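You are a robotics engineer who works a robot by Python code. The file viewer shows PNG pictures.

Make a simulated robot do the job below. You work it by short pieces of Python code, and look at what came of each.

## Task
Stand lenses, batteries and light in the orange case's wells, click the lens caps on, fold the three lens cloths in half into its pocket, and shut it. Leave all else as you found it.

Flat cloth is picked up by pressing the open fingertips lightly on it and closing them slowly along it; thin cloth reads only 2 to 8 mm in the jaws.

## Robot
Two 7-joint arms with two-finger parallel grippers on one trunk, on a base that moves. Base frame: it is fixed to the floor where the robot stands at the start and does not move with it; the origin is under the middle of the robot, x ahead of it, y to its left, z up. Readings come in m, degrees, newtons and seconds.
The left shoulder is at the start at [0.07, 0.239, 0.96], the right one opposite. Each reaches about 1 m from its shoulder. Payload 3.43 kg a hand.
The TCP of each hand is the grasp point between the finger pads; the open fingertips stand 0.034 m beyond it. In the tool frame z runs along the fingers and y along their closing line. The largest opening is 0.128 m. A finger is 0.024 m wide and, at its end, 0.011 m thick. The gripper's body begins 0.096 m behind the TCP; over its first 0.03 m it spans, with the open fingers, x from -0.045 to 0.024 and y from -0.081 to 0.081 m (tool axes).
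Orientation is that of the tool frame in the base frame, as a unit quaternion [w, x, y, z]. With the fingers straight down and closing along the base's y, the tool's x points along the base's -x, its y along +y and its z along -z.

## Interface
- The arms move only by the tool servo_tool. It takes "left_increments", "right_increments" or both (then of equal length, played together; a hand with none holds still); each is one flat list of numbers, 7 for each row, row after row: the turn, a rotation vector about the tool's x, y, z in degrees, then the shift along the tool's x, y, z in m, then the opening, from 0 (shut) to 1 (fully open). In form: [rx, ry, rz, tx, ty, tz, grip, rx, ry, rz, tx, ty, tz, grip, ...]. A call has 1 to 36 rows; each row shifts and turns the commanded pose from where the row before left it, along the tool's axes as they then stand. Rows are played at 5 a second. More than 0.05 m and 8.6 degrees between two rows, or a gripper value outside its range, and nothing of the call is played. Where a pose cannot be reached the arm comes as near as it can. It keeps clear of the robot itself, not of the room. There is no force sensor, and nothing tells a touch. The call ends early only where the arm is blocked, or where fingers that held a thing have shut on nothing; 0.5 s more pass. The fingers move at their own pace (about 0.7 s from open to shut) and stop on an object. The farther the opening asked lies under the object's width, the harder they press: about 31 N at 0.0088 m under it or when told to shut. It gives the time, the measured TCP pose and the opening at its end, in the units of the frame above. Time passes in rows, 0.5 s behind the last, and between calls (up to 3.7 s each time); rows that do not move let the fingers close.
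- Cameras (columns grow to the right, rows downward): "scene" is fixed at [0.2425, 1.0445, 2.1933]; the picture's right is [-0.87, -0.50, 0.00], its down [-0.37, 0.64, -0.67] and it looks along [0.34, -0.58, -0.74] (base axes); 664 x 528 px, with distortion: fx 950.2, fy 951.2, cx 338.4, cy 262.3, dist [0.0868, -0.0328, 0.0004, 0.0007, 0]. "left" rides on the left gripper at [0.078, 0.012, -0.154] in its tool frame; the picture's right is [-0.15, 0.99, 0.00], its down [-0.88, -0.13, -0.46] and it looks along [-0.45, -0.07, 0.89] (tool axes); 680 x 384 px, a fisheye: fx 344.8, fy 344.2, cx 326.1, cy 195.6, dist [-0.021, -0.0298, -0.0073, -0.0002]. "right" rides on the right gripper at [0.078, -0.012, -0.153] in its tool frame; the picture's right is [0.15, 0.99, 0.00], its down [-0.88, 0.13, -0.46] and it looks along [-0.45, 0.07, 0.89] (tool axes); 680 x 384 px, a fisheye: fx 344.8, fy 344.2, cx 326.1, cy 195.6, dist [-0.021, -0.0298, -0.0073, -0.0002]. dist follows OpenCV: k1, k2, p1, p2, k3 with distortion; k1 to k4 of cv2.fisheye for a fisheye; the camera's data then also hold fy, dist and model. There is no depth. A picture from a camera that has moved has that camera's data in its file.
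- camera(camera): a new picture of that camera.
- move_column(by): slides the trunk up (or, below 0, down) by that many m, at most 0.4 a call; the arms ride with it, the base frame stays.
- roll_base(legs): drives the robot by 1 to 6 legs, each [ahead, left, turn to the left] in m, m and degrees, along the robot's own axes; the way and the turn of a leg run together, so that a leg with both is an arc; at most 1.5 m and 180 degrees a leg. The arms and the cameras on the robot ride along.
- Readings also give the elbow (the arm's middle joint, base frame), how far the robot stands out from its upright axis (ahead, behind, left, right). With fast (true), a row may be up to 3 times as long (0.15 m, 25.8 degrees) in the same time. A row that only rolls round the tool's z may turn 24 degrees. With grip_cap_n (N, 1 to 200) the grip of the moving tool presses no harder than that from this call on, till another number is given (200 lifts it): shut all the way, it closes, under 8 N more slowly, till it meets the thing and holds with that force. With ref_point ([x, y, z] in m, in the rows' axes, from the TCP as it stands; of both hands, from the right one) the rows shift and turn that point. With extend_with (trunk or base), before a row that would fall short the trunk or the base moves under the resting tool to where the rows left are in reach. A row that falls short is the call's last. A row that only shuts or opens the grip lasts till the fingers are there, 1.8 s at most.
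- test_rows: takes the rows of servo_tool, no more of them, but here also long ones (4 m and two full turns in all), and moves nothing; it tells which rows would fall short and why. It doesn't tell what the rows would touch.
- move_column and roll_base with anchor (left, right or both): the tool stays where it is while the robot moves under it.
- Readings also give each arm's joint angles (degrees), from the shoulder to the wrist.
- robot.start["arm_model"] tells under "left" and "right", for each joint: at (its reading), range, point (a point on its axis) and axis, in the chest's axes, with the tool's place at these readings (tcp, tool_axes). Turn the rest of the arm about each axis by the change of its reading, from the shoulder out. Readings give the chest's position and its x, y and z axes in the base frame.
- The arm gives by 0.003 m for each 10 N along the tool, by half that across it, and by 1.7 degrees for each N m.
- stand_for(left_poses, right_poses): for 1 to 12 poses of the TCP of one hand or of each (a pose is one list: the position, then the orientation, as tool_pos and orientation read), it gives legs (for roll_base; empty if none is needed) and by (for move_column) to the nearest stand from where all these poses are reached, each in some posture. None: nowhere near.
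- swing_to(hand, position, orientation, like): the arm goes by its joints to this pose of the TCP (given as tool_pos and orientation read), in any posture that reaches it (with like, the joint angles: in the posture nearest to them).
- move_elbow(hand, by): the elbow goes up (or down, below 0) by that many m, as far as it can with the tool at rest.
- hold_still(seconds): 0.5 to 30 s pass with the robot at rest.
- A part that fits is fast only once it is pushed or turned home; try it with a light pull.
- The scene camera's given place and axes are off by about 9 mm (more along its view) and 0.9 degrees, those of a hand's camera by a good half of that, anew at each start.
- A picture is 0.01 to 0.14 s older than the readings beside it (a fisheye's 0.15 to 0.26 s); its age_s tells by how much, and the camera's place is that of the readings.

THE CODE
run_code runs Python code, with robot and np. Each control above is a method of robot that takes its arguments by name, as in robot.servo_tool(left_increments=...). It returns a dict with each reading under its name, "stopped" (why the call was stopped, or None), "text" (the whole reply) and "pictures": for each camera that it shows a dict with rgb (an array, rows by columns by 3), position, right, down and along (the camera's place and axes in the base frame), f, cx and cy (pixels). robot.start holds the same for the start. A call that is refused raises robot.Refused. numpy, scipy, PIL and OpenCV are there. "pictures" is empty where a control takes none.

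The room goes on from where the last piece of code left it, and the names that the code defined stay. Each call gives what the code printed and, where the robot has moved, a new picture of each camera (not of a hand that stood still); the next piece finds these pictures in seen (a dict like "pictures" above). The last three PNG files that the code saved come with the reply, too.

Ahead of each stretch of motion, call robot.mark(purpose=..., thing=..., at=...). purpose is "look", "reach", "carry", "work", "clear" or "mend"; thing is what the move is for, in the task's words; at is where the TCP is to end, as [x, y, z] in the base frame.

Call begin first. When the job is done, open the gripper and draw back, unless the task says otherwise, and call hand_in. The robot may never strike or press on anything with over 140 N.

Request:
begin()

```text
The code runs in /workdir/runs/start0.
clock: 0.0
left_tool_pos: [0.5357, 0.3097, 1.0994]
left_orientation: [-0.001, -0.001, 1.0, 0.001]
left_width: 0.128
left_joint angles: [151.9, 38.4, -128.4, 87.8, -46.2, 99.3, -143.3]
left_elbow: [0.254, 0.486, 1.261]
right_tool_pos: [0.5155, -0.0839, 1.0784]
right_orientation: [0.0, 0.0, 1.0, -0.001]
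right_width: 0.128
right_joint angles: [135.7, 23.1, -100.4, 90.7, -48.4, 98.1, -113.3]
right_elbow: [0.358, -0.378, 1.247]
trunk travel left (down, up): [-0.441, 0.499]
robot x, y, heading: [-0.0002, 0.0011, 0.0]
stands out: [0.59, 0.3, 0.58, 0.45]
chest position: [0.0035, 0.0007, 0.96]
chest axes: [[1.0, 0.0, -0.0036], [0.0, 1.0, -0.0007], [0.0036, 0.0007, 1.0]]
at 0 s; pictures: scene, right, left
```

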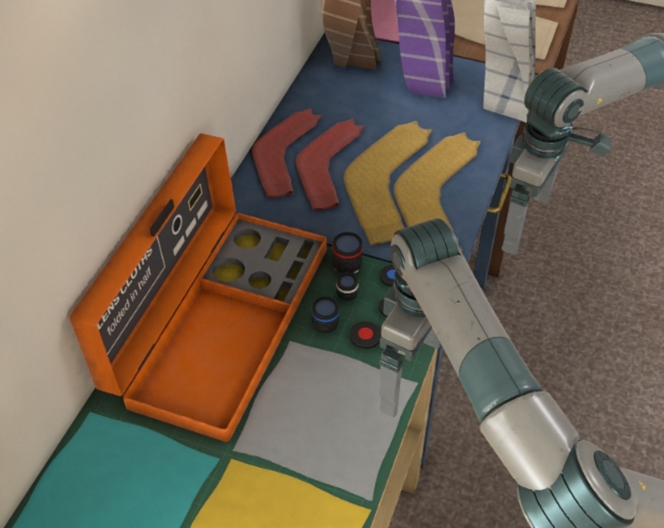

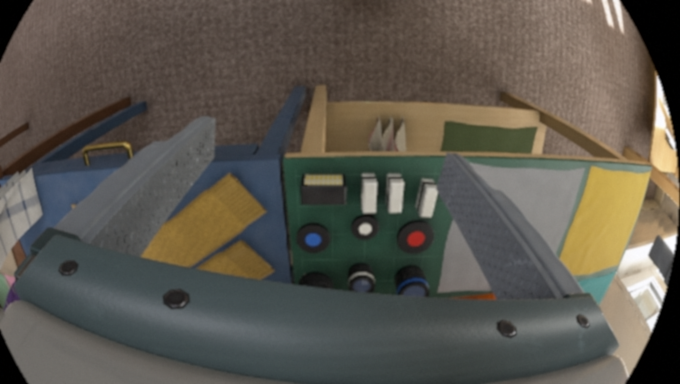

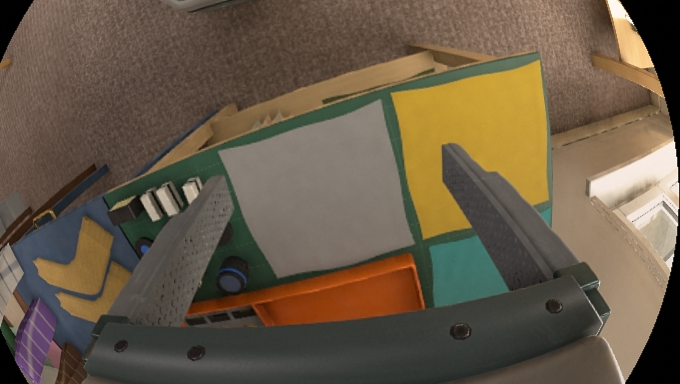

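```python
import numpy as np, cv2, os, json
from PIL import Image
s=robot.start
for k,v in s.items():
    if k not in('pictures',): print(k, v if k!='text' else '')
for k,p in s['pictures'].items():
    print(k,{a:(b if a!='rgb' else b.shape) for a,b in p.items()})
def show(img,name,box=None,sc=3):
    if box: img=img[box[1]:box[3],box[0]:box[2]]
    Image.fromarray(img).resize((int(img.shape[1]*sc),int(img.shape[0]*sc)),Image.BICUBIC).save(name)
show(s['pictures']['scene']['rgb'],'a.png',(50,120,450,460),3.5)
show(s['pictures']['right']['rgb'],'b.png',(270,140,470,310),6)
show(s['pictures']['left']['rgb'],'c.png',None,2)
print(os.listdir('.'))
```

```text
stopped None
text 
clock 0.0
left_tool_pos [0.5357, 0.3097, 1.0994]
left_orientation [-0.001, -0.001, 1.0, 0.001]
left_width 0.128
left_joint angles [151.9, 38.4, -128.4, 87.8, -46.2, 99.3, -143.3]
left_elbow [0.254, 0.486, 1.261]
right_tool_pos [0.5155, -0.0839, 1.0784]
right_orientation [0.0, 0.0, 1.0, -0.001]
right_width 0.128
right_joint angles [135.7, 23.1, -100.4, 90.7, -48.4, 98.1, -113.3]
right_elbow [0.358, -0.378, 1.247]
trunk travel left (down, up) [-0.441, 0.499]
robot x, y, heading [-0.0002, 0.0011, 0.0]
stands out [0.59, 0.3, 0.58, 0.45]
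chest position [0.0035, 0.0007, 0.96]
chest axes [[1.0, 0.0, -0.0036], [0.0, 1.0, -0.0007], [0.0036, 0.0007, 1.0]]
arm_model {'left': {'at': [151.85, 38.42, -128.44, 87.77, -46.21, 99.31, -143.31], 'range': [[-66.0, 170.0], [-23.0, 147.0], [-147.0, 147.0], [2.0, 144.0], [-164.0, 164.0], [-115.0, 115.0], [-172.0, 172.0]], 'point': [[0.0666, 0.1626, 0.0007], [0.0666, 0.2388, 0.0008], [0.1137, 0.3186, 0.0898], [0.2492, 0.4847, 0.302], [0.3454, 0.4423, 0.3422], [0.5264, 0.3074, 0.38], [0.5268, 0.3076, 0.325]], 'axis': [[0.0, -1.0, -0.0007], [-0.8834, -0.0003, 0.4686], [-0.3671, -0.6209, -0.6926], [0.5109, 0.4876, -0.7079], [-0.791, 0.5892, -0.165], [0.5966, 0.8025, 0.0058], [-0.0062, -0.0027, 1.0]], 'slides': [False, False, False, False, False, False, False], 'tcp': [0.5279, 0.3081, 0.144], 'tool_axes': [[-1.0, -0.0011, -0.0062], [-0.0011, 1.0, 0.0027], [0.0062, 0.0027, -1.0]]}, 'right': {'at': [135.72, 23.12, -100.42, 90.71, -48.36, 98.13, -113.28], 'range': [[-66.0, 170.0], [-23.0, 147.0], [-147.0, 147.0], [2.0, 144.0], [-164.0, 164.0], [-115.0, 115.0], [-172.0, 172.0]], 'point': [[0.0666, -0.164, 0.0005], [0.0666, -0.2401, 0.0004], [0.1488, -0.2906, 0.0853], [0.3537, -0.379, 0.2883], [0.4168, -0.2935, 0.3254], [0.5061, -0.0854, 0.3584], [0.5065, -0.0854, 0.3034]], 'axis': [[0.0, -1.0, -0.0007], [0.7184, 0.0005, -0.6956], [0.6398, -0.3931, 0.6604], [-0.6571, 0.1658, 0.7353], [0.3905, 0.9093, 0.144], [-0.9185, 0.3955, -0.0063], [0.0068, -0.0001, -1.0]], 'slides': [False, False, False, False, False, False, False], 'tcp': [0.5078, -0.0854, 0.1224], 'tool_axes': [[-1.0, 0.0003, -0.0068], [0.0003, 1.0, -0.0001], [0.0068, -0.0001, -1.0]]}}
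scene {'position': array([0.2425, 1.0445, 2.1933]), 'right': array([-0.8652, -0.5014,  0.    ]), 'down': array([-0.3729,  0.6435, -0.6685]), 'along': array([ 0.3351, -0.5784, -0.7437]), 'f': 950.2, 'cx': 338.4, 'cy': 262.3, 'fy': 951.2, 'dist': array([ 0.0868, -0.0328,  0.0004,  0.0007,  0.    ]), 'model': 'radial', 'age_s': 0.046, 'rgb': (528, 664, 3)}
right {'position': array([ 0.4374, -0.0944,  1.2324]), 'right': array([-0.146 ,  0.9893, -0.002 ]), 'down': array([0.8803, 0.1309, 0.456 ]), 'along': array([ 0.4514,  0.0649, -0.89  ]), 'f': 344.8, 'cx': 326.1, 'cy': 195.6, 'fy': 344.2, 'dist': array([-0.021 , -0.0298, -0.0073, -0.0002]), 'model': 'fisheye', 'age_s': 0.199, 'rgb': (384, 680, 3)}
left {'position': array([0.4585, 0.3201, 1.2523]), 'right': array([0.1455, 0.9894, 0.001 ]), 'down': array([ 0.8805, -0.13  ,  0.4559]), 'along': array([ 0.4511, -0.0654, -0.8901]), 'f': 344.8, 'cx': 326.1, 'cy': 195.6, 'fy': 344.2, 'dist': array([-0.021 , -0.0298, -0.0073, -0.0002]), 'model': 'fisheye', 'age_s': 0.224, 'rgb': (384, 680, 3)}
['now.json', '.link', '.new', 'a.png', '.mark', 'c.png', '.shown', 'printed.txt', 'pics', 'b.png']
at 0 s; pictures: a.png, b.png, c.png
```

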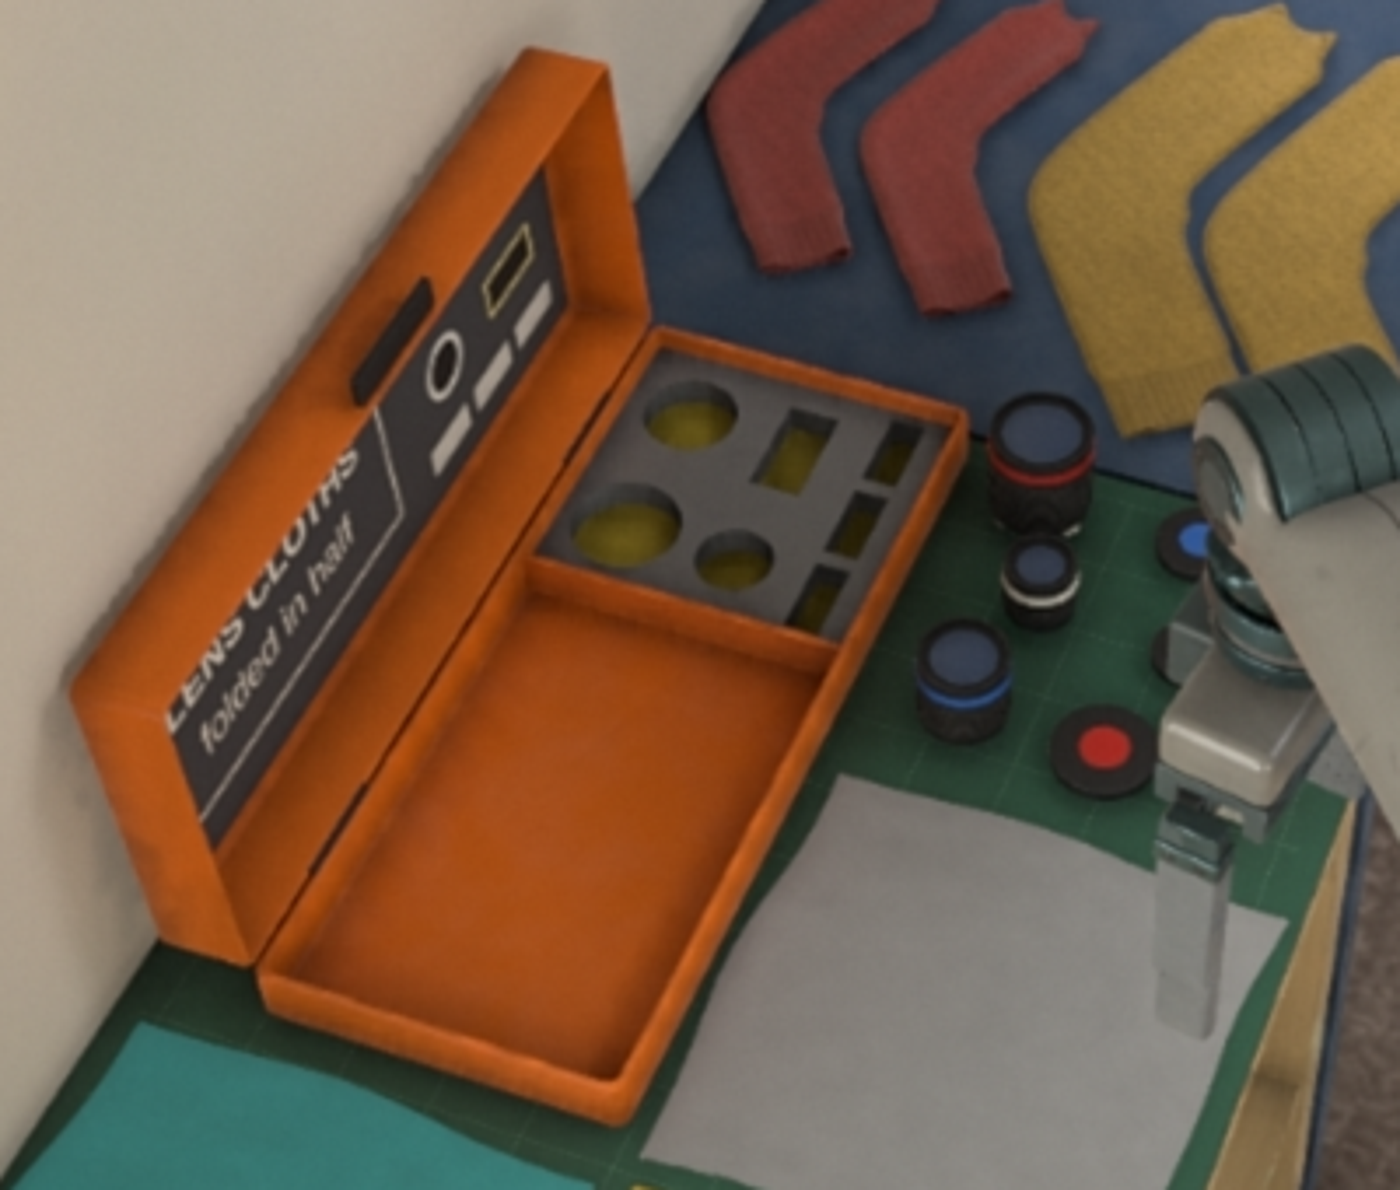

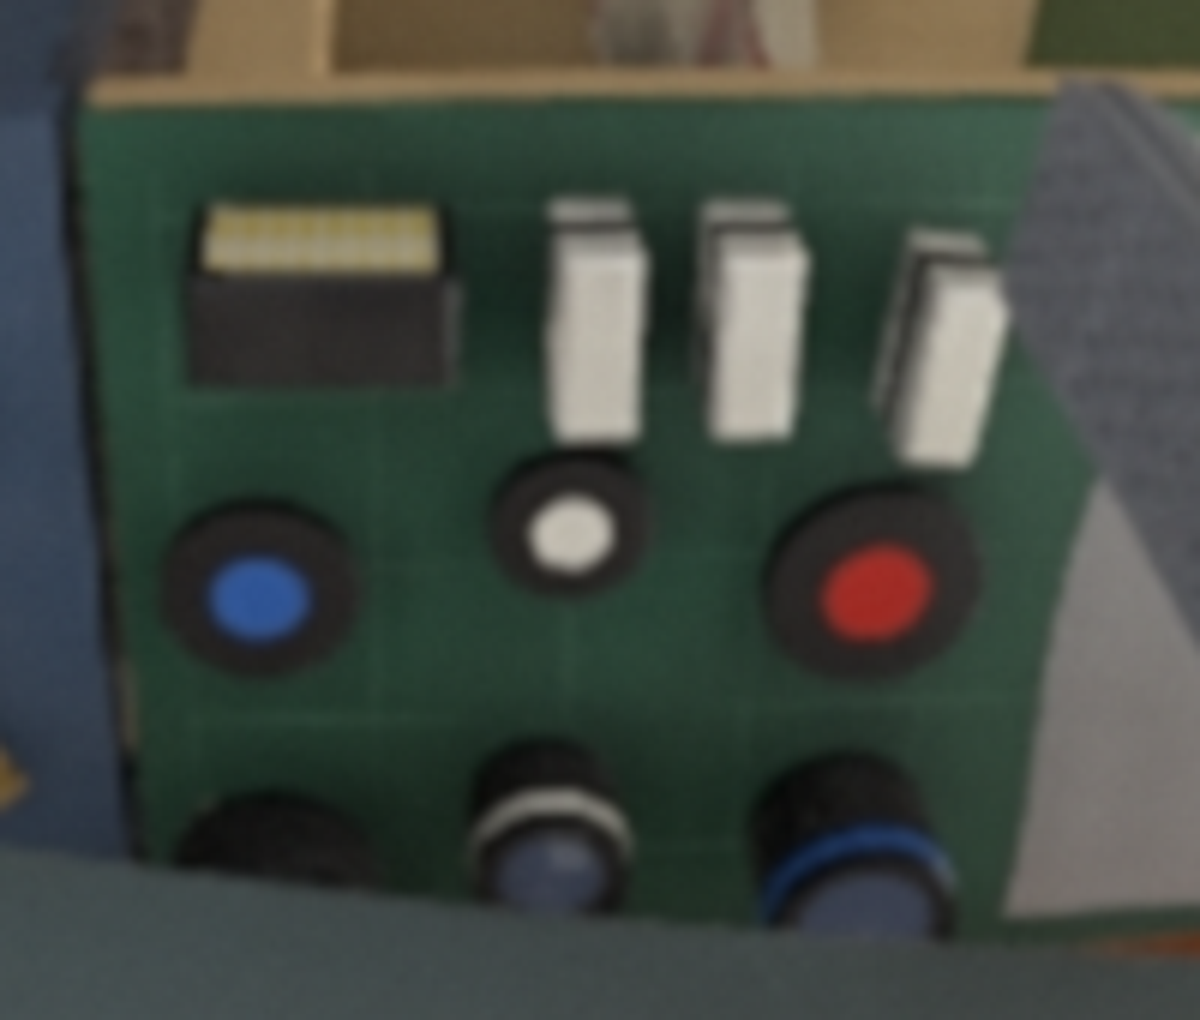

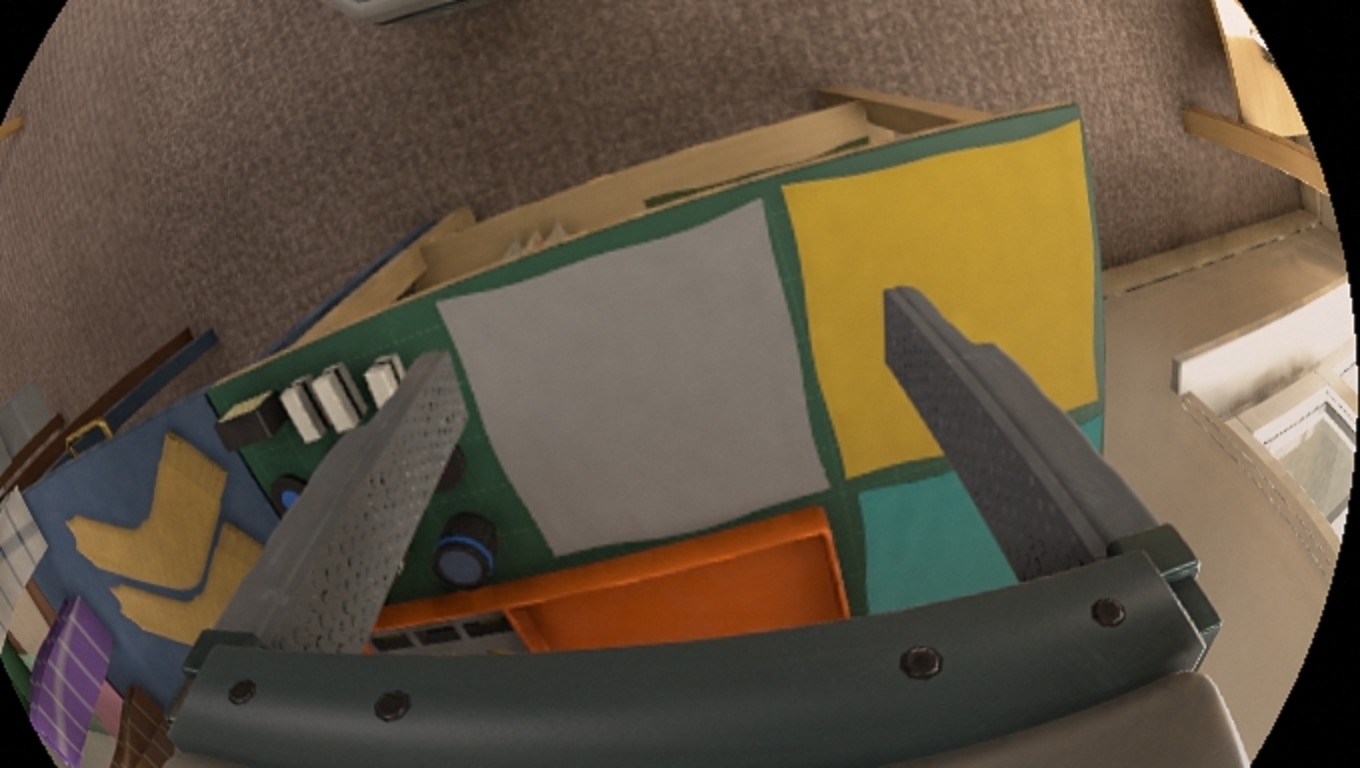

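```python
from scipy.spatial.transform import Rotation as Rot
from scipy.optimize import least_squares
from PIL import ImageDraw
import copy
def camR(p):
    M=np.array([p['right'],p['down'],p['along']]).T
    u,_,vt=np.linalg.svd(M); return u@vt
def proj(p,X):
    X=np.atleast_2d(np.array(X,float)); c=(X-p['position'])@camR(p)
    d=p['dist']
    if p['model']=='fisheye':
        r=np.hypot(c[:,0],c[:,1]); th=np.arctan2(r,c[:,2])
        td=th*(1+d[0]*th**2+d[1]*th**4+d[2]*th**6+d[3]*th**8)
        x=c[:,0]/np.maximum(r,1e-12)*td; y=c[:,1]/np.maximum(r,1e-12)*td
    else:
        a=c[:,0]/c[:,2]; b=c[:,1]/c[:,2]; r2=a*a+b*b
        k=1+d[0]*r2+d[1]*r2**2+d[4]*r2**3
        x=a*k+2*d[2]*a*b+d[3]*(r2+2*a*a); y=b*k+d[2]*(r2+2*b*b)+2*d[3]*a*b
    return np.stack([p['f']*x+p['cx'],p['fy']*y+p['cy']],1)
def ray(p,uv):
    uv=np.atleast_2d(np.array(uv,float)); d=p['dist']
    x=(uv[:,0]-p['cx'])/p['f']; y=(uv[:,1]-p['cy'])/p['fy']
    if p['model']=='fisheye':
        td=np.hypot(x,y); th=td.copy()
        for i in range(30):
            f=th*(1+d[0]*th**2+d[1]*th**4+d[2]*th**6+d[3]*th**8)-td
            g=1+3*d[0]*th**2+5*d[1]*th**4+7*d[2]*th**6+9*d[3]*th**8
            th=th-f/g
        c=np.stack([np.sin(th)*x/np.maximum(td,1e-12),np.sin(th)*y/np.maximum(td,1e-12),np.cos(th)],1)
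    else:
        a,b=x.copy(),y.copy()
        for i in range(30):
            r2=a*a+b*b;k=1+d[0]*r2+d[1]*r2**2+d[4]*r2**3
            a=(x-2*d[2]*a*b-d[3]*(r2+2*a*a))/k; b=(y-d[2]*(r2+2*b*b)-2*d[3]*a*b)/k
        c=np.stack([a,b,np.ones_like(a)],1); c/=np.linalg.norm(c,axis=1)[:,None]
    return c@camR(p).T
def onz(p,uv,z):
    r=ray(p,uv); t=(z-p['position'][2])/r[:,2]
    return p['position']+r*t[:,None]
def tri(obs):
    A=np.zeros((3,3));b=np.zeros(3)
    for p,uv in obs:
        r=ray(p,uv)[0];M=np.eye(3)-np.outer(r,r);A+=M;b+=M@p['position']
    X=np.linalg.solve(A,b)
    return X,[np.round(proj(p,X)[0]-uv,1) for p,uv in obs]
def crop(p,name,box,sc=4,gamma=1.0,pts=None,grid=20):
    img=p['rgb'] if isinstance(p,dict) else p
    im=img[box[1]:box[3],box[0]:box[2]].astype(float)/255
    im=(np.clip(im,0,1)**gamma*255).astype(np.uint8)
    I=Image.fromarray(im).resize((im.shape[1]*sc,im.shape[0]*sc),Image.BICUBIC)
    D=ImageDraw.Draw(I)
    if grid:
        for u in range((box[0]//grid+1)*grid,box[2],grid):
            x=(u-box[0]+.5)*sc; D.line([x,0,x,8],fill='cyan'); D.text((x+2,8),str(u),fill='cyan')
        for v in range((box[1]//grid+1)*grid,box[3],grid):
            y=(v-box[1]+.5)*sc; D.line([0,y,8,y],fill='cyan'); D.text((10,y-5),str(v),fill='cyan')
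    if pts is not None:
        for u,v in np.atleast_2d(pts):
            x=(u-box[0]+.5)*sc;y=(v-box[1]+.5)*sc; D.ellipse([x-1.2,y-1.2,x+1.2,y+1.2],fill='magenta')
    I.save(name)
def ortho(p,name,z,xr,yr,res=0.0005,gamma=1.0,grid=0.05,pts=None,save=True):
    # view from above: up=+x, left=+y
    xs=np.arange(xr[1],xr[0],-res); ys=np.arange(yr[1],yr[0],-res)
    Y,X=np.meshgrid(ys,xs)
    uv=proj(p,np.stack([X.ravel(),Y.ravel(),np.full(X.size,z)],1)).astype(np.float32)
    im=cv2.remap(p['rgb'],uv[:,0].reshape(X.shape),uv[:,1].reshape(X.shape),cv2.INTER_CUBIC)
    im=((im/255.)**gamma*255).astype(np.uint8)
    I=Image.fromarray(im);D=ImageDraw.Draw(I)
    if grid:
        for x in np.arange(np.ceil(xr[0]/grid)*grid,xr[1],grid):
            for y in np.arange(np.ceil(yr[0]/grid)*grid,yr[1],grid):
                u=(yr[1]-y)/res;v=(xr[1]-x)/res
                D.line([u-3,v,u+3,v],fill='cyan');D.line([u,v-3,u,v+3],fill='cyan')
            D.text((2,(xr[1]-x)/res-5),'%.2f'%x,fill='cyan')
        for y in np.arange(np.ceil(yr[0]/grid)*grid,yr[1],grid): D.text(((yr[1]-y)/res-10,2),'%.2f'%y,fill='cyan')
    if pts is not None:
        for q in np.atleast_2d(pts):
            u=(yr[1]-q[1])/res;v=(xr[1]-q[0])/res; D.ellipse([u-1,v-1,u+1,v+1],fill='magenta')
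    if save: I.save(name)
    return I
P0=copy.deepcopy(s['pictures'])
S,Rr,L=P0['scene'],P0['right'],P0['left']
print(tri([(Rr,(415.8,238.6)),(S,(365.3,333))]))
print(tri([(Rr,(439,219)),(S,(417.3,382)),(L,(218.5,150))]))
print(tri([(Rr,(437.3,292)),(S,(289.5,340.5)),(L,(277.5,277))]))
print(tri([(Rr,(587,167)),(S,(371,499)),(L,(381,99))]))
print(tri([(S,(233,451)),(L,(415,244))]))
print(tri([(S,(232.5,459)),(L,(422.5,239))]))
print(tri([(S,(221,459)),(L,(429,246))]))
print(tri([(S,(325.5,307)),(L,(231,282))]))
crop(Rr,'a.png',(420,130,680,320),5)
crop(S,'b.png',(0,330,440,528),3)
```

```text
(array([0.72963507, 0.08891961, 0.79225365]), [array([-2.6,  7.2]), array([4.3, 5.1])])
(array([0.6271722 , 0.12364197, 0.78614405]), [array([ 11.9, -28.6]), array([-7.1, -5.5]), array([-4.3, 20.4])])
(array([0.84683208, 0.17224747, 0.7837819 ]), [array([-1.8,  5.3]), array([2.5, 6.2]), array([-1.7,  0.6])])
(array([0.55260395, 0.37923661, 0.80241908]), [array([-1.7,  9.9]), array([8.4, 5.8]), array([-0.7, -1.4])])
(array([0.80587869, 0.41718908, 0.7978479 ]), [array([1.6, 3.1]), array([-1. ,  3.3])])
(array([0.79777066, 0.43010423, 0.79824605]), [array([1.7, 3.2]), array([-0.9,  3.4])])
(array([0.81294928, 0.44091117, 0.80064077]), [array([1.7, 3.4]), array([-1. ,  3.6])])
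(array([0.81812715, 0.0994767 , 0.82833021]), [array([-0.2,  3.9]), array([-2.9,  3. ])])
at 0 s; pictures: a.png, b.png
```

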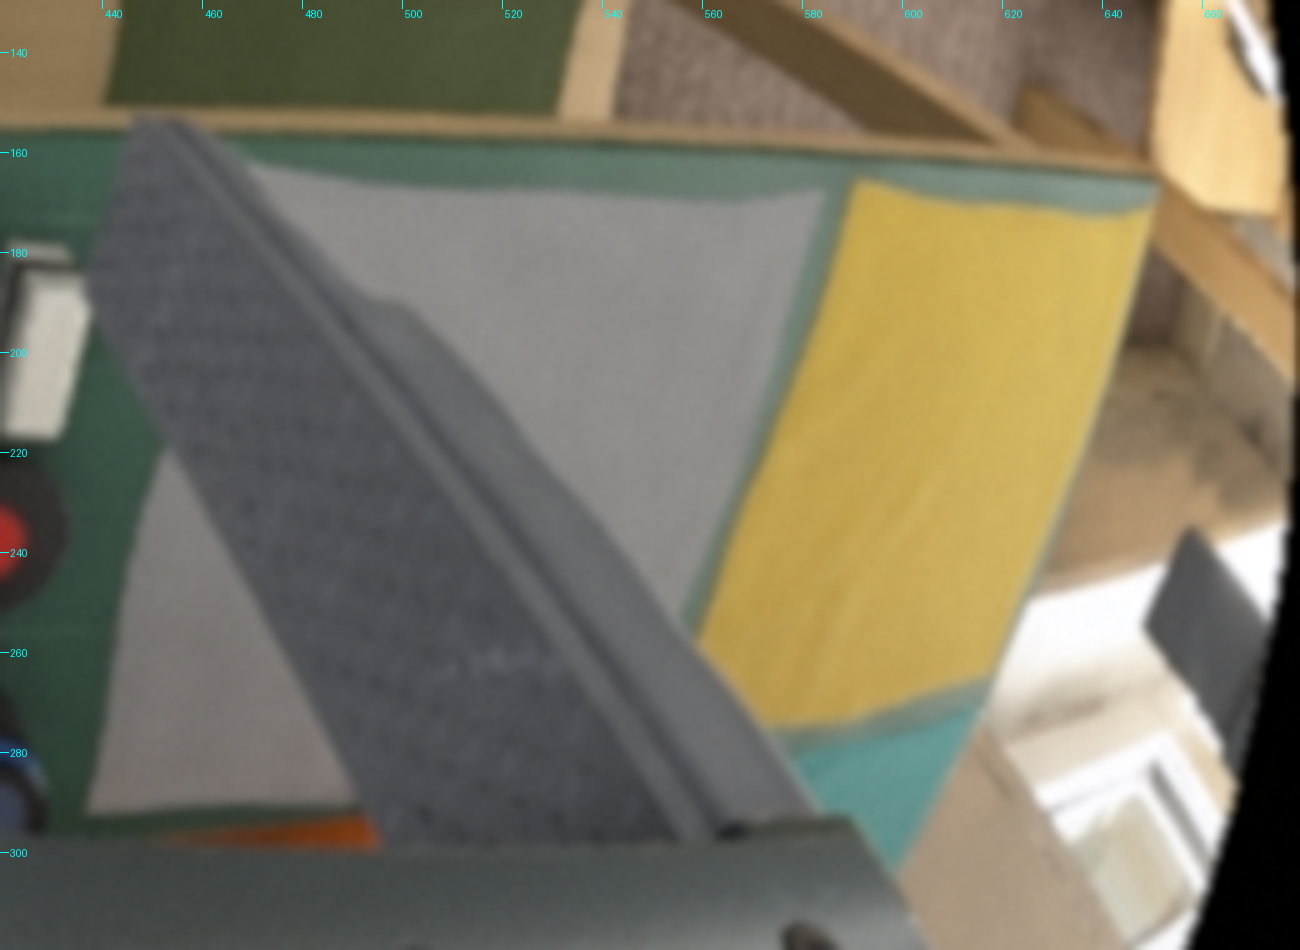

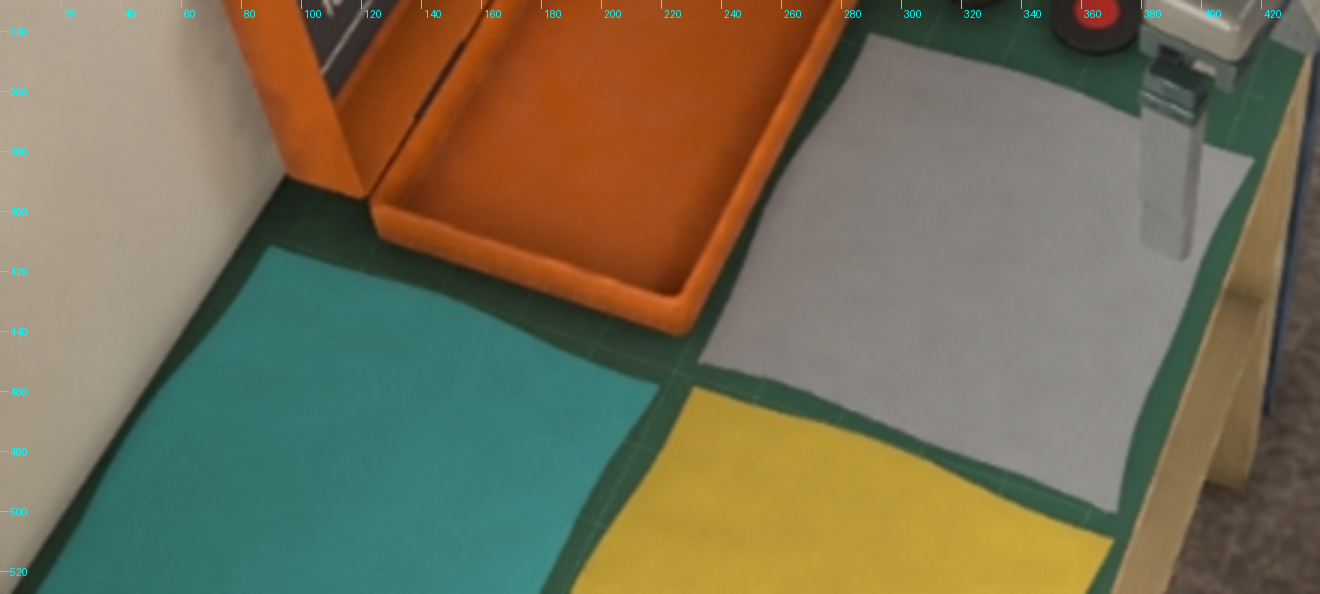

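```python
for n,p in zip('abc',(S,Rr,L)):
    ortho(p,n+'.png',0.79,(0.45,1.25),(-0.2,0.8),res=0.0008,gamma=0.8)
```

```text
at 0 s; pictures: a.png, b.png, c.png
```

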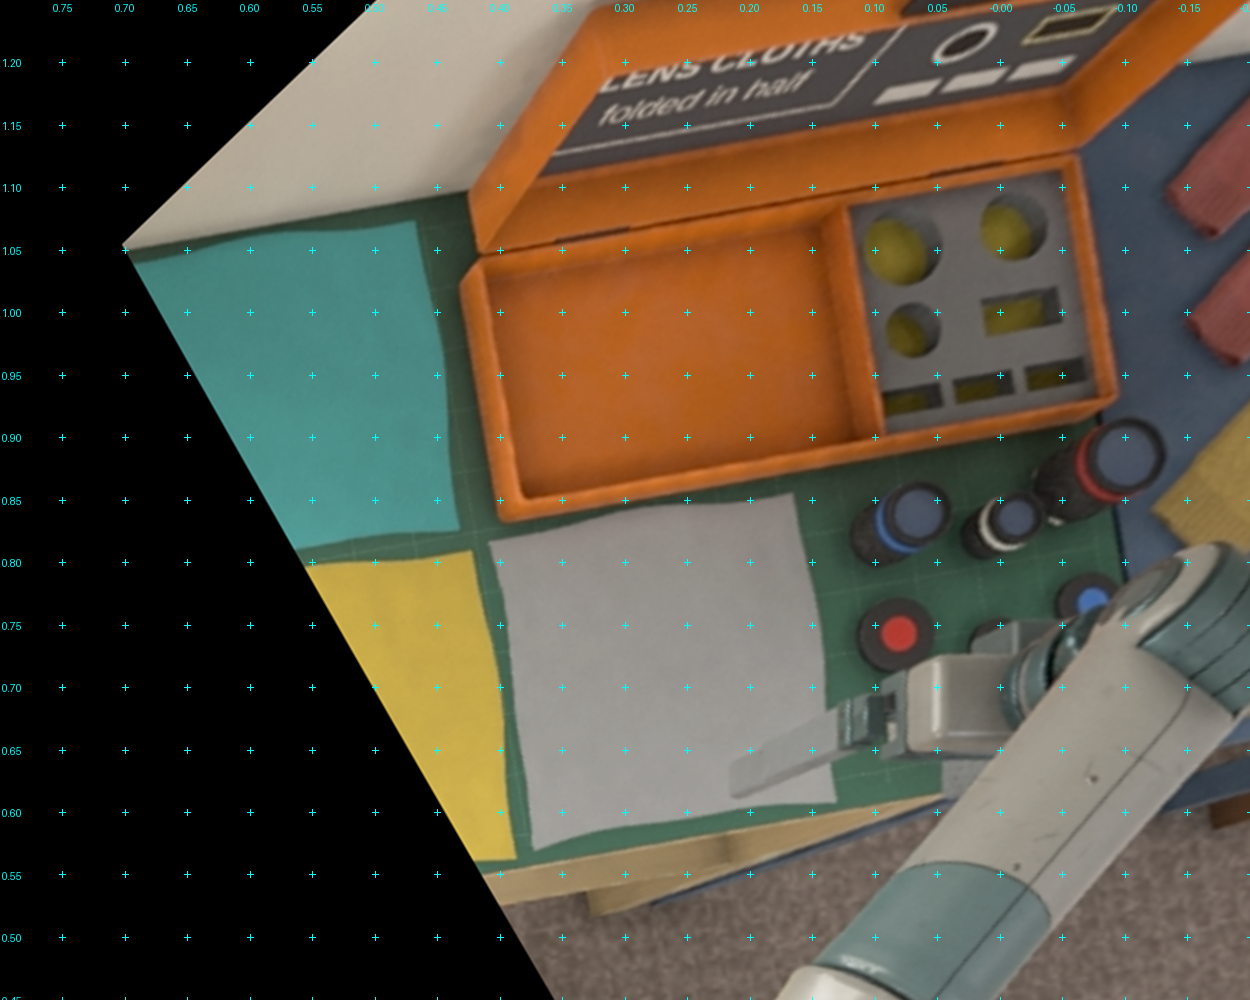

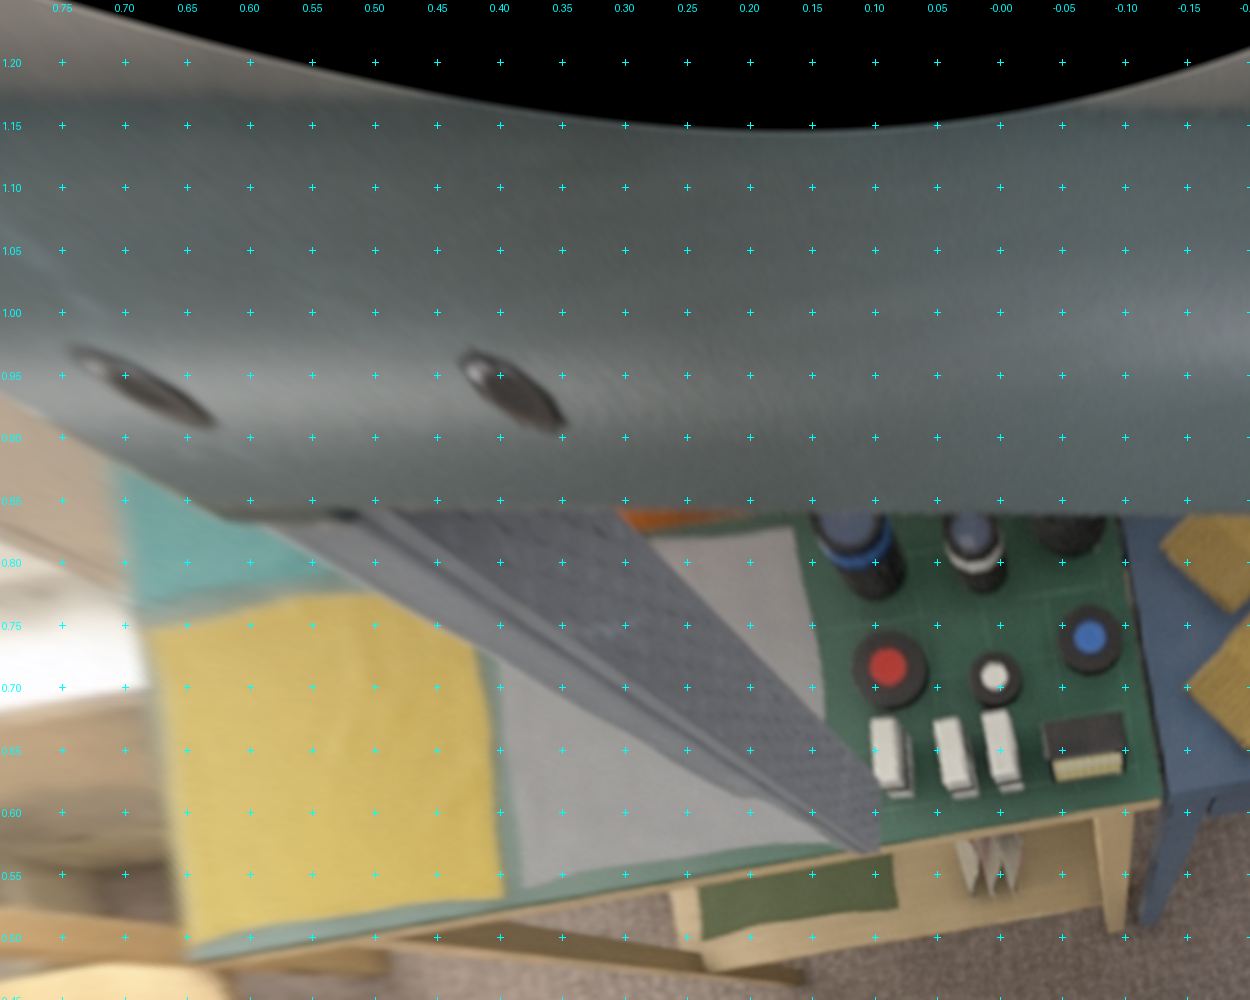

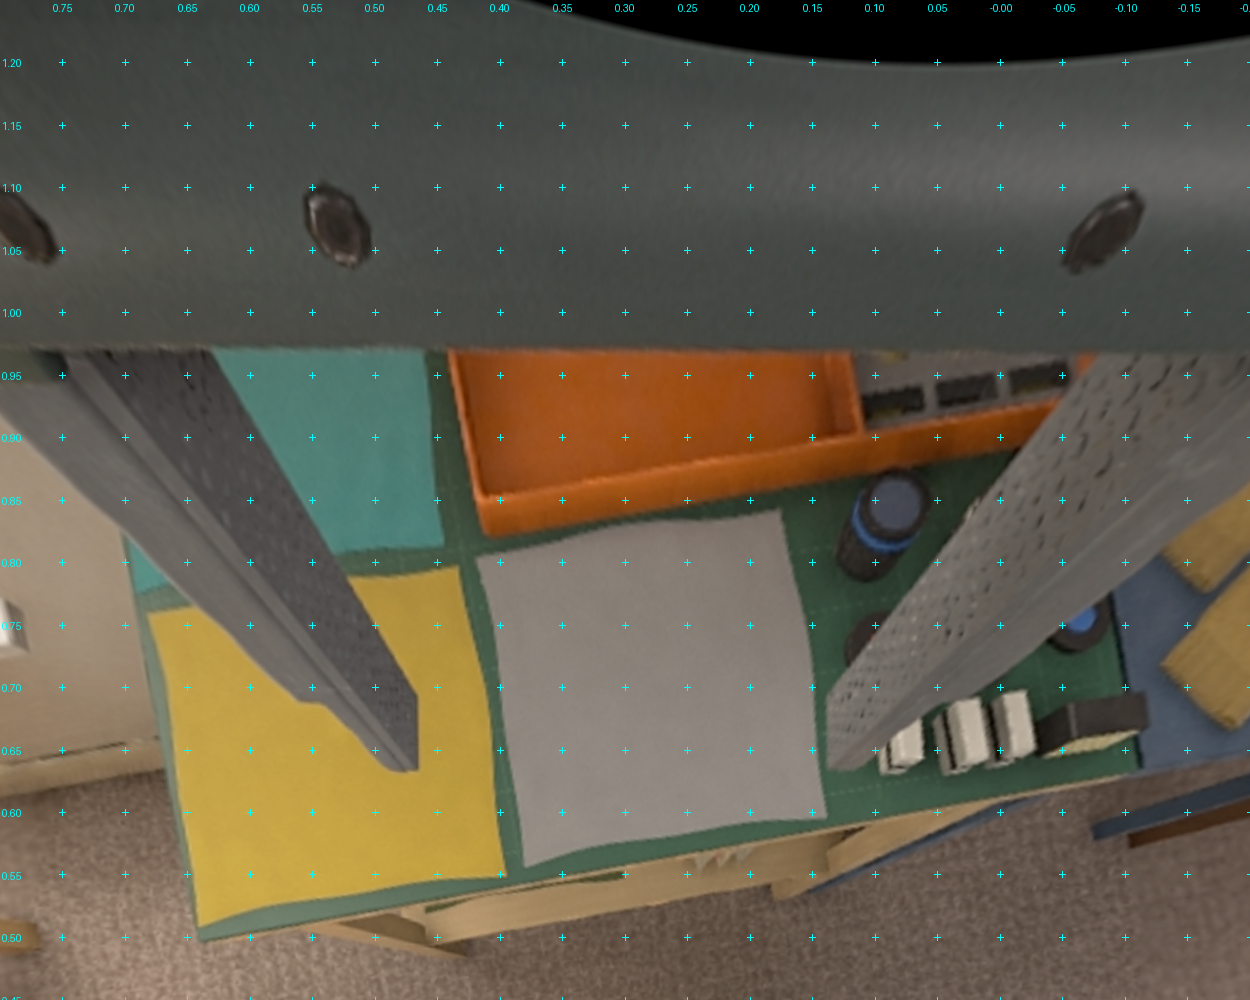

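```python
for z in (0.0,0.1,0.2,0.3): print(z,onz(L,[(190,12),(162,2),(240,0)],z).round(3).tolist())
TH=np.radians(8.6)
def Rz(a): return Rot.from_euler('z',a,degrees=True).as_matrix()
R0=np.array([[-1,0,0],[0,1,0],[0,0,-1.]])
def ori(yaw,tilt=0,roll=0):
    # yaw about base z; tilt>0: fingers lean forward (away from camera side)
    return Rz(yaw)@Rot.from_euler('y',-tilt,degrees=True).as_matrix()@Rot.from_euler('x',roll,degrees=True).as_matrix()@R0
def quat(R):
    q=Rot.from_matrix(R).as_quat(); return [float(q[3]),float(q[0]),float(q[1]),float(q[2])]
def q2R(q): return Rot.from_quat([q[1],q[2],q[3],q[0]]).as_matrix()
def pose(p,R): return [float(a) for a in p]+quat(R)
print(ori(0,20)[:,2])
for tilt in (0,10,20):
    r=robot.stand_for(right_poses=[pose((1.04,0.09,0.87),ori(8.6,tilt)),pose((1.06,0.0,0.87),ori(8.6,tilt)),pose((1.06,0.0,0.97),ori(8.6,tilt)),pose((0.64,0.0,0.85),ori(8.6,0)),pose((0.925,0.0,0.86),ori(98.6,0))])
    print(tilt,r)
# table edges
print(onz(Rr,[(285,156),(650,166)],0.79), onz(L,[(104,195),(538,52)],0.79))
crop(L,'a.png',(100,0,480,160),3,gamma=0.7)
crop(Rr,'b.png',(260,60,680,200),3,gamma=0.7)
```

```text
0.0 [[0.264, -0.159, 0.0], [0.182, -0.269, 0.0], [0.272, 0.039, 0.0]]
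0.1 [[0.279, -0.12, 0.1], [0.204, -0.222, 0.1], [0.287, 0.061, 0.1]]
0.2 [[0.295, -0.082, 0.2], [0.226, -0.175, 0.2], [0.301, 0.083, 0.2]]
0.3 [[0.31, -0.044, 0.3], [0.248, -0.128, 0.3], [0.316, 0.106, 0.3]]
[ 0.34202014  0.         -0.93969262]
0 {'stopped': None, 'text': 'legs: [[0.375, 0.15, 0.0], [0.0, 0.0, 15.0]]\nby: 0.4', 'legs': [[0.375, 0.15, 0.0], [0.0, 0.0, 15.0]], 'by': 0.4, 'pictures': {}}
10 {'stopped': None, 'text': 'legs: [[0.3, -0.075, 0.0], [0.0, 0.0, 30.0]]\nby: 0.0', 'legs': [[0.3, -0.075, 0.0], [0.0, 0.0, 30.0]], 'by': 0.0, 'pictures': {}}
20 {'stopped': None, 'text': 'legs: [[0.3, 0.0, 0.0], [0.0, 0.0, 15.0]]\nby: 0.0', 'legs': [[0.3, 0.0, 0.0], [0.0, 0.0, 15.0]], 'by': 0.0, 'pictures': {}}
[[ 0.60947752 -0.12698399  0.79      ]
 [ 0.48273668  0.63880654  0.79      ]] [[ 0.63360203 -0.10677975  0.79      ]
 [ 0.4972614   0.63967995  0.79      ]]
at 0 s; pictures: scene, a.png, b.png
```

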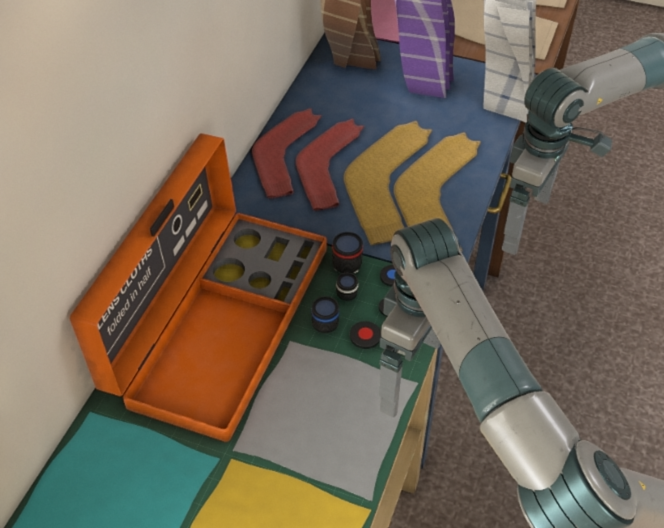

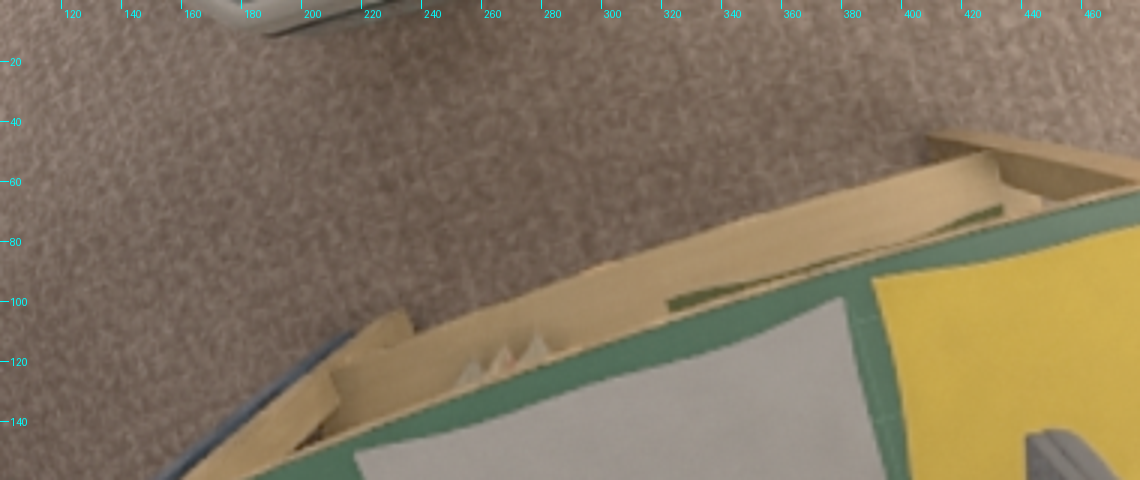

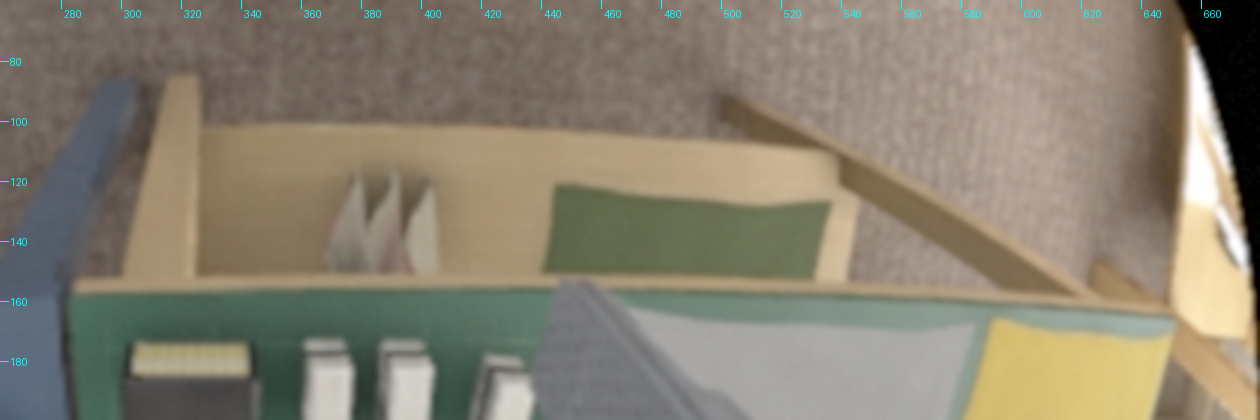

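```python
AM=s['arm_model']
def fk(hand,q,full=False):
    m=AM[hand]; R=np.eye(3); t=np.zeros(3); pts=[]
    for i in range(7):
        a=np.array(m['axis'][i]);a/=np.linalg.norm(a); p=np.array(m['point'][i])
        pts.append(R@p+t)
        Ri=Rot.from_rotvec(a*np.radians(q[i]-m['at'][i])).as_matrix()
        t=R@(p-Ri@p)+t; R=R@Ri
    Rt=np.array(m['tool_axes']).T
    u_,_,vt=np.linalg.svd(Rt);Rt=u_@vt
    if full: return R@np.array(m['tcp'])+t,R@Rt,np.array(pts)
    return R@np.array(m['tcp'])+t,R@Rt
def ik(hand,p,R,q0,stand,w=1e-3):
    # stand: x,y,heading,chest z
    Rb=Rz(stand[2]); pc=Rb.T@(np.array(p)-np.array([stand[0],stand[1],stand[3]]))-np.array([0.0035,0,0]); Rc=Rb.T@R
    rg=np.array(AM[hand]['range']); lo=rg[:,0]+3; hi=rg[:,1]-3; lo[3]=12
    q0=np.clip(q0,lo+.01,hi-.01)
    def f(q):
        a,B=fk(hand,q); return np.r_[(a-pc)*10,Rot.from_matrix(Rc.T@B).as_rotvec()*2,w*np.radians(q-q0)]
    r=least_squares(f,q0,bounds=(lo,hi),max_nfev=80)
    return r.x,np.linalg.norm(r.fun[:3])/10,np.degrees(np.linalg.norm(r.fun[3:6])/2)
for e in (2,12,30,50):
    q=list(AM['right']['at']);q[3]=e; _,_,pts=fk('right',q,True); print(e,np.linalg.norm(pts[5]-pts[1]))
TA=9.5
def T2B(u,v,z): return Rz(TA)@np.array([u,v,z])
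def B2T(p): return (Rz(TA).T@np.array(p).T).T
for n,p in dict(red=(1.04,0.09,0),blue=(1.06,0,0),light=(0.65,-0.06,0),pocket=(0.96,0.26,0),edge=(0.62,-0.115,0),edge2=(0.495,0.64,0)).items(): print(n,B2T(p).round(3))
for su,sv,hd,cz in [(0.26,0.08,0,1.1),(0.26,0.08,0,1.0),(0.26,0.08,0,1.2),(0.26,0.2,0,1.1)]:
    b=T2B(su,sv,0); st=(b[0],b[1],TA+hd,cz); print(su,sv,hd,cz)
    for n,u,v,z,yaw,tl in [('red',1.04,-0.08,0.88,0,0),('red',1.04,-0.08,0.88,0,15),('blue',1.04,-0.17,0.85,0,15),('bat',0.63,-0.1,0.85,0,0),('batw',0.92,-0.1,0.86,90,0),('batw',0.92,-0.1,0.86,-90,0),('light',0.63,-0.165,0.85,0,0),('light',0.63,-0.165,0.85,90,0)]:
        q,e,a=ik('right',T2B(u,v,z),ori(TA+yaw,tl),AM['right']['at'],st); print('  ',n,yaw,tl,q.round(0),round(e,4),round(a,1))
```

```text
2 0.766011992603283
12 0.7676716376507267
30 0.756166078383234
50 0.7219056789782835
red [ 1.041 -0.083  0.   ]
blue [ 1.045 -0.175  0.   ]
light [ 0.631 -0.166  0.   ]
pocket [0.99  0.098 0.   ]
edge [ 0.593 -0.216  0.   ]
edge2 [0.594 0.55  0.   ]
0.26 0.08 0 1.1
   red 0 0 [ 101.   15. -114.   53.  -68.   79. -146.] 0.0 0.0
   red 0 15 [ 105.   22. -117.   74.  -82.   64. -130.] 0.0 0.0
   blue 0 15 [ 102.   31. -117.   75.  -85.   62. -136.] 0.0 0.0
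   bat 0 0 [  96.   43. -100.  141.  -89.   83.  -83.] 0.0093 3.1
   batw 90 0 [ 122.   21. -144.  112. -100.   42. -169.] 0.0318 23.7
   batw -90 0 [ 107.   29. -119.   89.  -74.   70.  -36.] 0.0 0.0
   light 0 0 [  98.   55. -103.  141.  -88.   83.  -95.] 0.0118 4.0
   light 90 0 [  69.   46.  -67.  141.  -88.  112. -169.] 0.0195 10.9
0.26 0.08 0 1.0
   red 0 0 [ 107.   14. -113.   49.  -65.   88. -148.] 0.0 0.0
   red 0 15 [ 112.   21. -114.   71.  -76.   72. -134.] 0.0 0.0
   blue 0 15 [ 109.   31. -113.   74.  -80.   71. -139.] 0.0 0.0
   bat 0 0 [102.  44. -86. 141. -73.  91. -83.] 0.0048 1.5
   batw 90 0 [ 134.   21. -144.  116.  -95.   43. -169.] 0.0395 28.9
   batw -90 0 [ 115.   29. -117.   88.  -67.   78.  -39.] 0.0 0.0
   light 0 0 [105.  56. -90. 141. -72.  91. -95.] 0.0073 2.3
   light 90 0 [  81.   48.  -59.  141.  -71.  112. -169.] 0.0138 6.6
0.26 0.08 0 1.2
   red 0 0 [  93.   14. -117.   51.  -71.   72. -146.] 0.0 0.0
   red 0 15 [  97.   20. -120.   72.  -87.   56. -128.] 0.0 0.0
   blue 0 15 [  94.   29. -120.   72.  -88.   54. -135.] 0.0 0.0
   bat 0 0 [  96.   39. -123.  141. -110.   69.  -75.] 0.0008 0.3
   batw 90 0 [ 111.   20. -144.  107. -107.   40. -169.] 0.026 20.1
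   batw -90 0 [  96.   28. -117.   87.  -83.   66.  -34.] 0.0 0.0
   light 0 0 [ 100.   50. -128.  141. -110.   66.  -87.] 0.0033 1.1
   light 90 0 [ 111.   40. -144.  141. -112.   54. -169.] 0.0052 1.2
0.26 0.2 0 1.1
   red 0 0 [ 101.   25. -115.   55.  -70.   80. -155.] 0.0 0.0
   red 0 15 [ 104.   33. -117.   75.  -83.   64. -140.] 0.0 0.0
   blue 0 15 [ 101.   40. -117.   71.  -83.   62. -150.] 0.0 0.0
   bat 0 0 [ 102.   65. -108.  141.  -89.   82. -106.] 0.0093 3.1
   batw 90 0 [ 121.   35. -144.  116. -111.   50. -169.] 0.0413 29.3
   batw -90 0 [ 108.   40. -121.   89.  -75.   72.  -47.] 0.0 0.0
   light 0 0 [ 110.   77. -116.  141.  -92.   82. -117.] 0.0014 0.5
   light 90 0 [ 124.   49. -144.  141.  -98.   70. -169.] 0.0473 21.4
at 0 s; pictures: none, as the robot has not moved
```

```python
LOG=[]   # all pictures with the readings beside them
def snap(cams=('right','left','scene'),tag=''):
    out={}
    for c in cams:
        r=robot.camera(camera=c); p=copy.deepcopy(r['pictures'][c]); p['cam']=c; p['tag']=tag
        for k in ('right_tool_pos','right_orientation','left_tool_pos','left_orientation','right_width','left_width','robot x, y, heading'):
            if k in r: p[k]=r[k]
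        p['id']=len(LOG); LOG.append(p); out[c]=p
    return out
for c in ('right','left','scene'):
    p=P0[c];p['cam']=c;p['tag']='start';p['id']=len(LOG)
    for k in ('right_tool_pos','right_orientation','left_tool_pos','left_orientation','right_width','left_width','robot x, y, heading'): p[k]=s[k]
    LOG.append(p)
robot.mark(purpose='reach',thing='lenses',at=[0.73,0.14,1.08])
r=robot.roll_base(legs=[[0.236,0.12,9.5]]); print(r['text'])
r=robot.move_column(by=0.24,anchor='both'); print(r['text'])
last=r
P1=snap(tag='stand')
print(robot.camera(camera='right')['text'])
```

```text
clock: 2.3
left_tool_pos: [0.6996, 0.5336, 1.0986]
left_orientation: [-0.002, -0.085, 0.996, 0.0]
left_width: 0.128
left_joint angles: [151.7, 38.4, -128.5, 87.6, -46.2, 99.4, -143.4]
left_elbow: [0.392, 0.659, 1.26]
right_tool_pos: [0.7451, 0.1421, 1.0783]
right_orientation: [-0.001, -0.084, 0.996, -0.002]
right_width: 0.128
right_joint angles: [135.7, 23.0, -100.4, 90.5, -48.3, 98.2, -113.4]
right_elbow: [0.638, -0.174, 1.247]
trunk travel left (down, up): [-0.44, 0.5]
robot x, y, heading: [0.2207, 0.1373, 9.7]
stands out: [0.59, 0.3, 0.58, 0.45]
chest position: [0.2255, 0.1397, 0.96]
chest axes: [[0.986, 0.1665, -0.0042], [-0.1666, 0.986, -0.0011], [0.004, 0.0018, 1.0]]
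clock: 6.5
left_tool_pos: [0.6988, 0.5334, 1.0984]
left_orientation: [-0.001, -0.084, 0.996, 0.0]
left_width: 0.128
left_joint angles: [139.1, 46.2, -136.6, 112.3, -62.4, 73.1, -131.7]
left_elbow: [0.421, 0.713, 1.421]
right_tool_pos: [0.7444, 0.1416, 1.0776]
right_orientation: [-0.001, -0.084, 0.996, -0.002]
right_width: 0.128
right_joint angles: [120.6, 26.0, -110.6, 113.1, -66.7, 74.6, -101.1]
right_elbow: [0.701, -0.186, 1.393]
trunk travel left (down, up): [-0.68, 0.26]
robot x, y, heading: [0.2207, 0.1372, 9.7]
stands out: [0.59, 0.3, 0.62, 0.47]
chest position: [0.2261, 0.1398, 1.1996]
chest axes: [[0.9861, 0.1664, -0.0039], [-0.1664, 0.9861, -0.0008], [0.0037, 0.0014, 1.0]]
taken
at 6 s; pictures: scene, right, left
```

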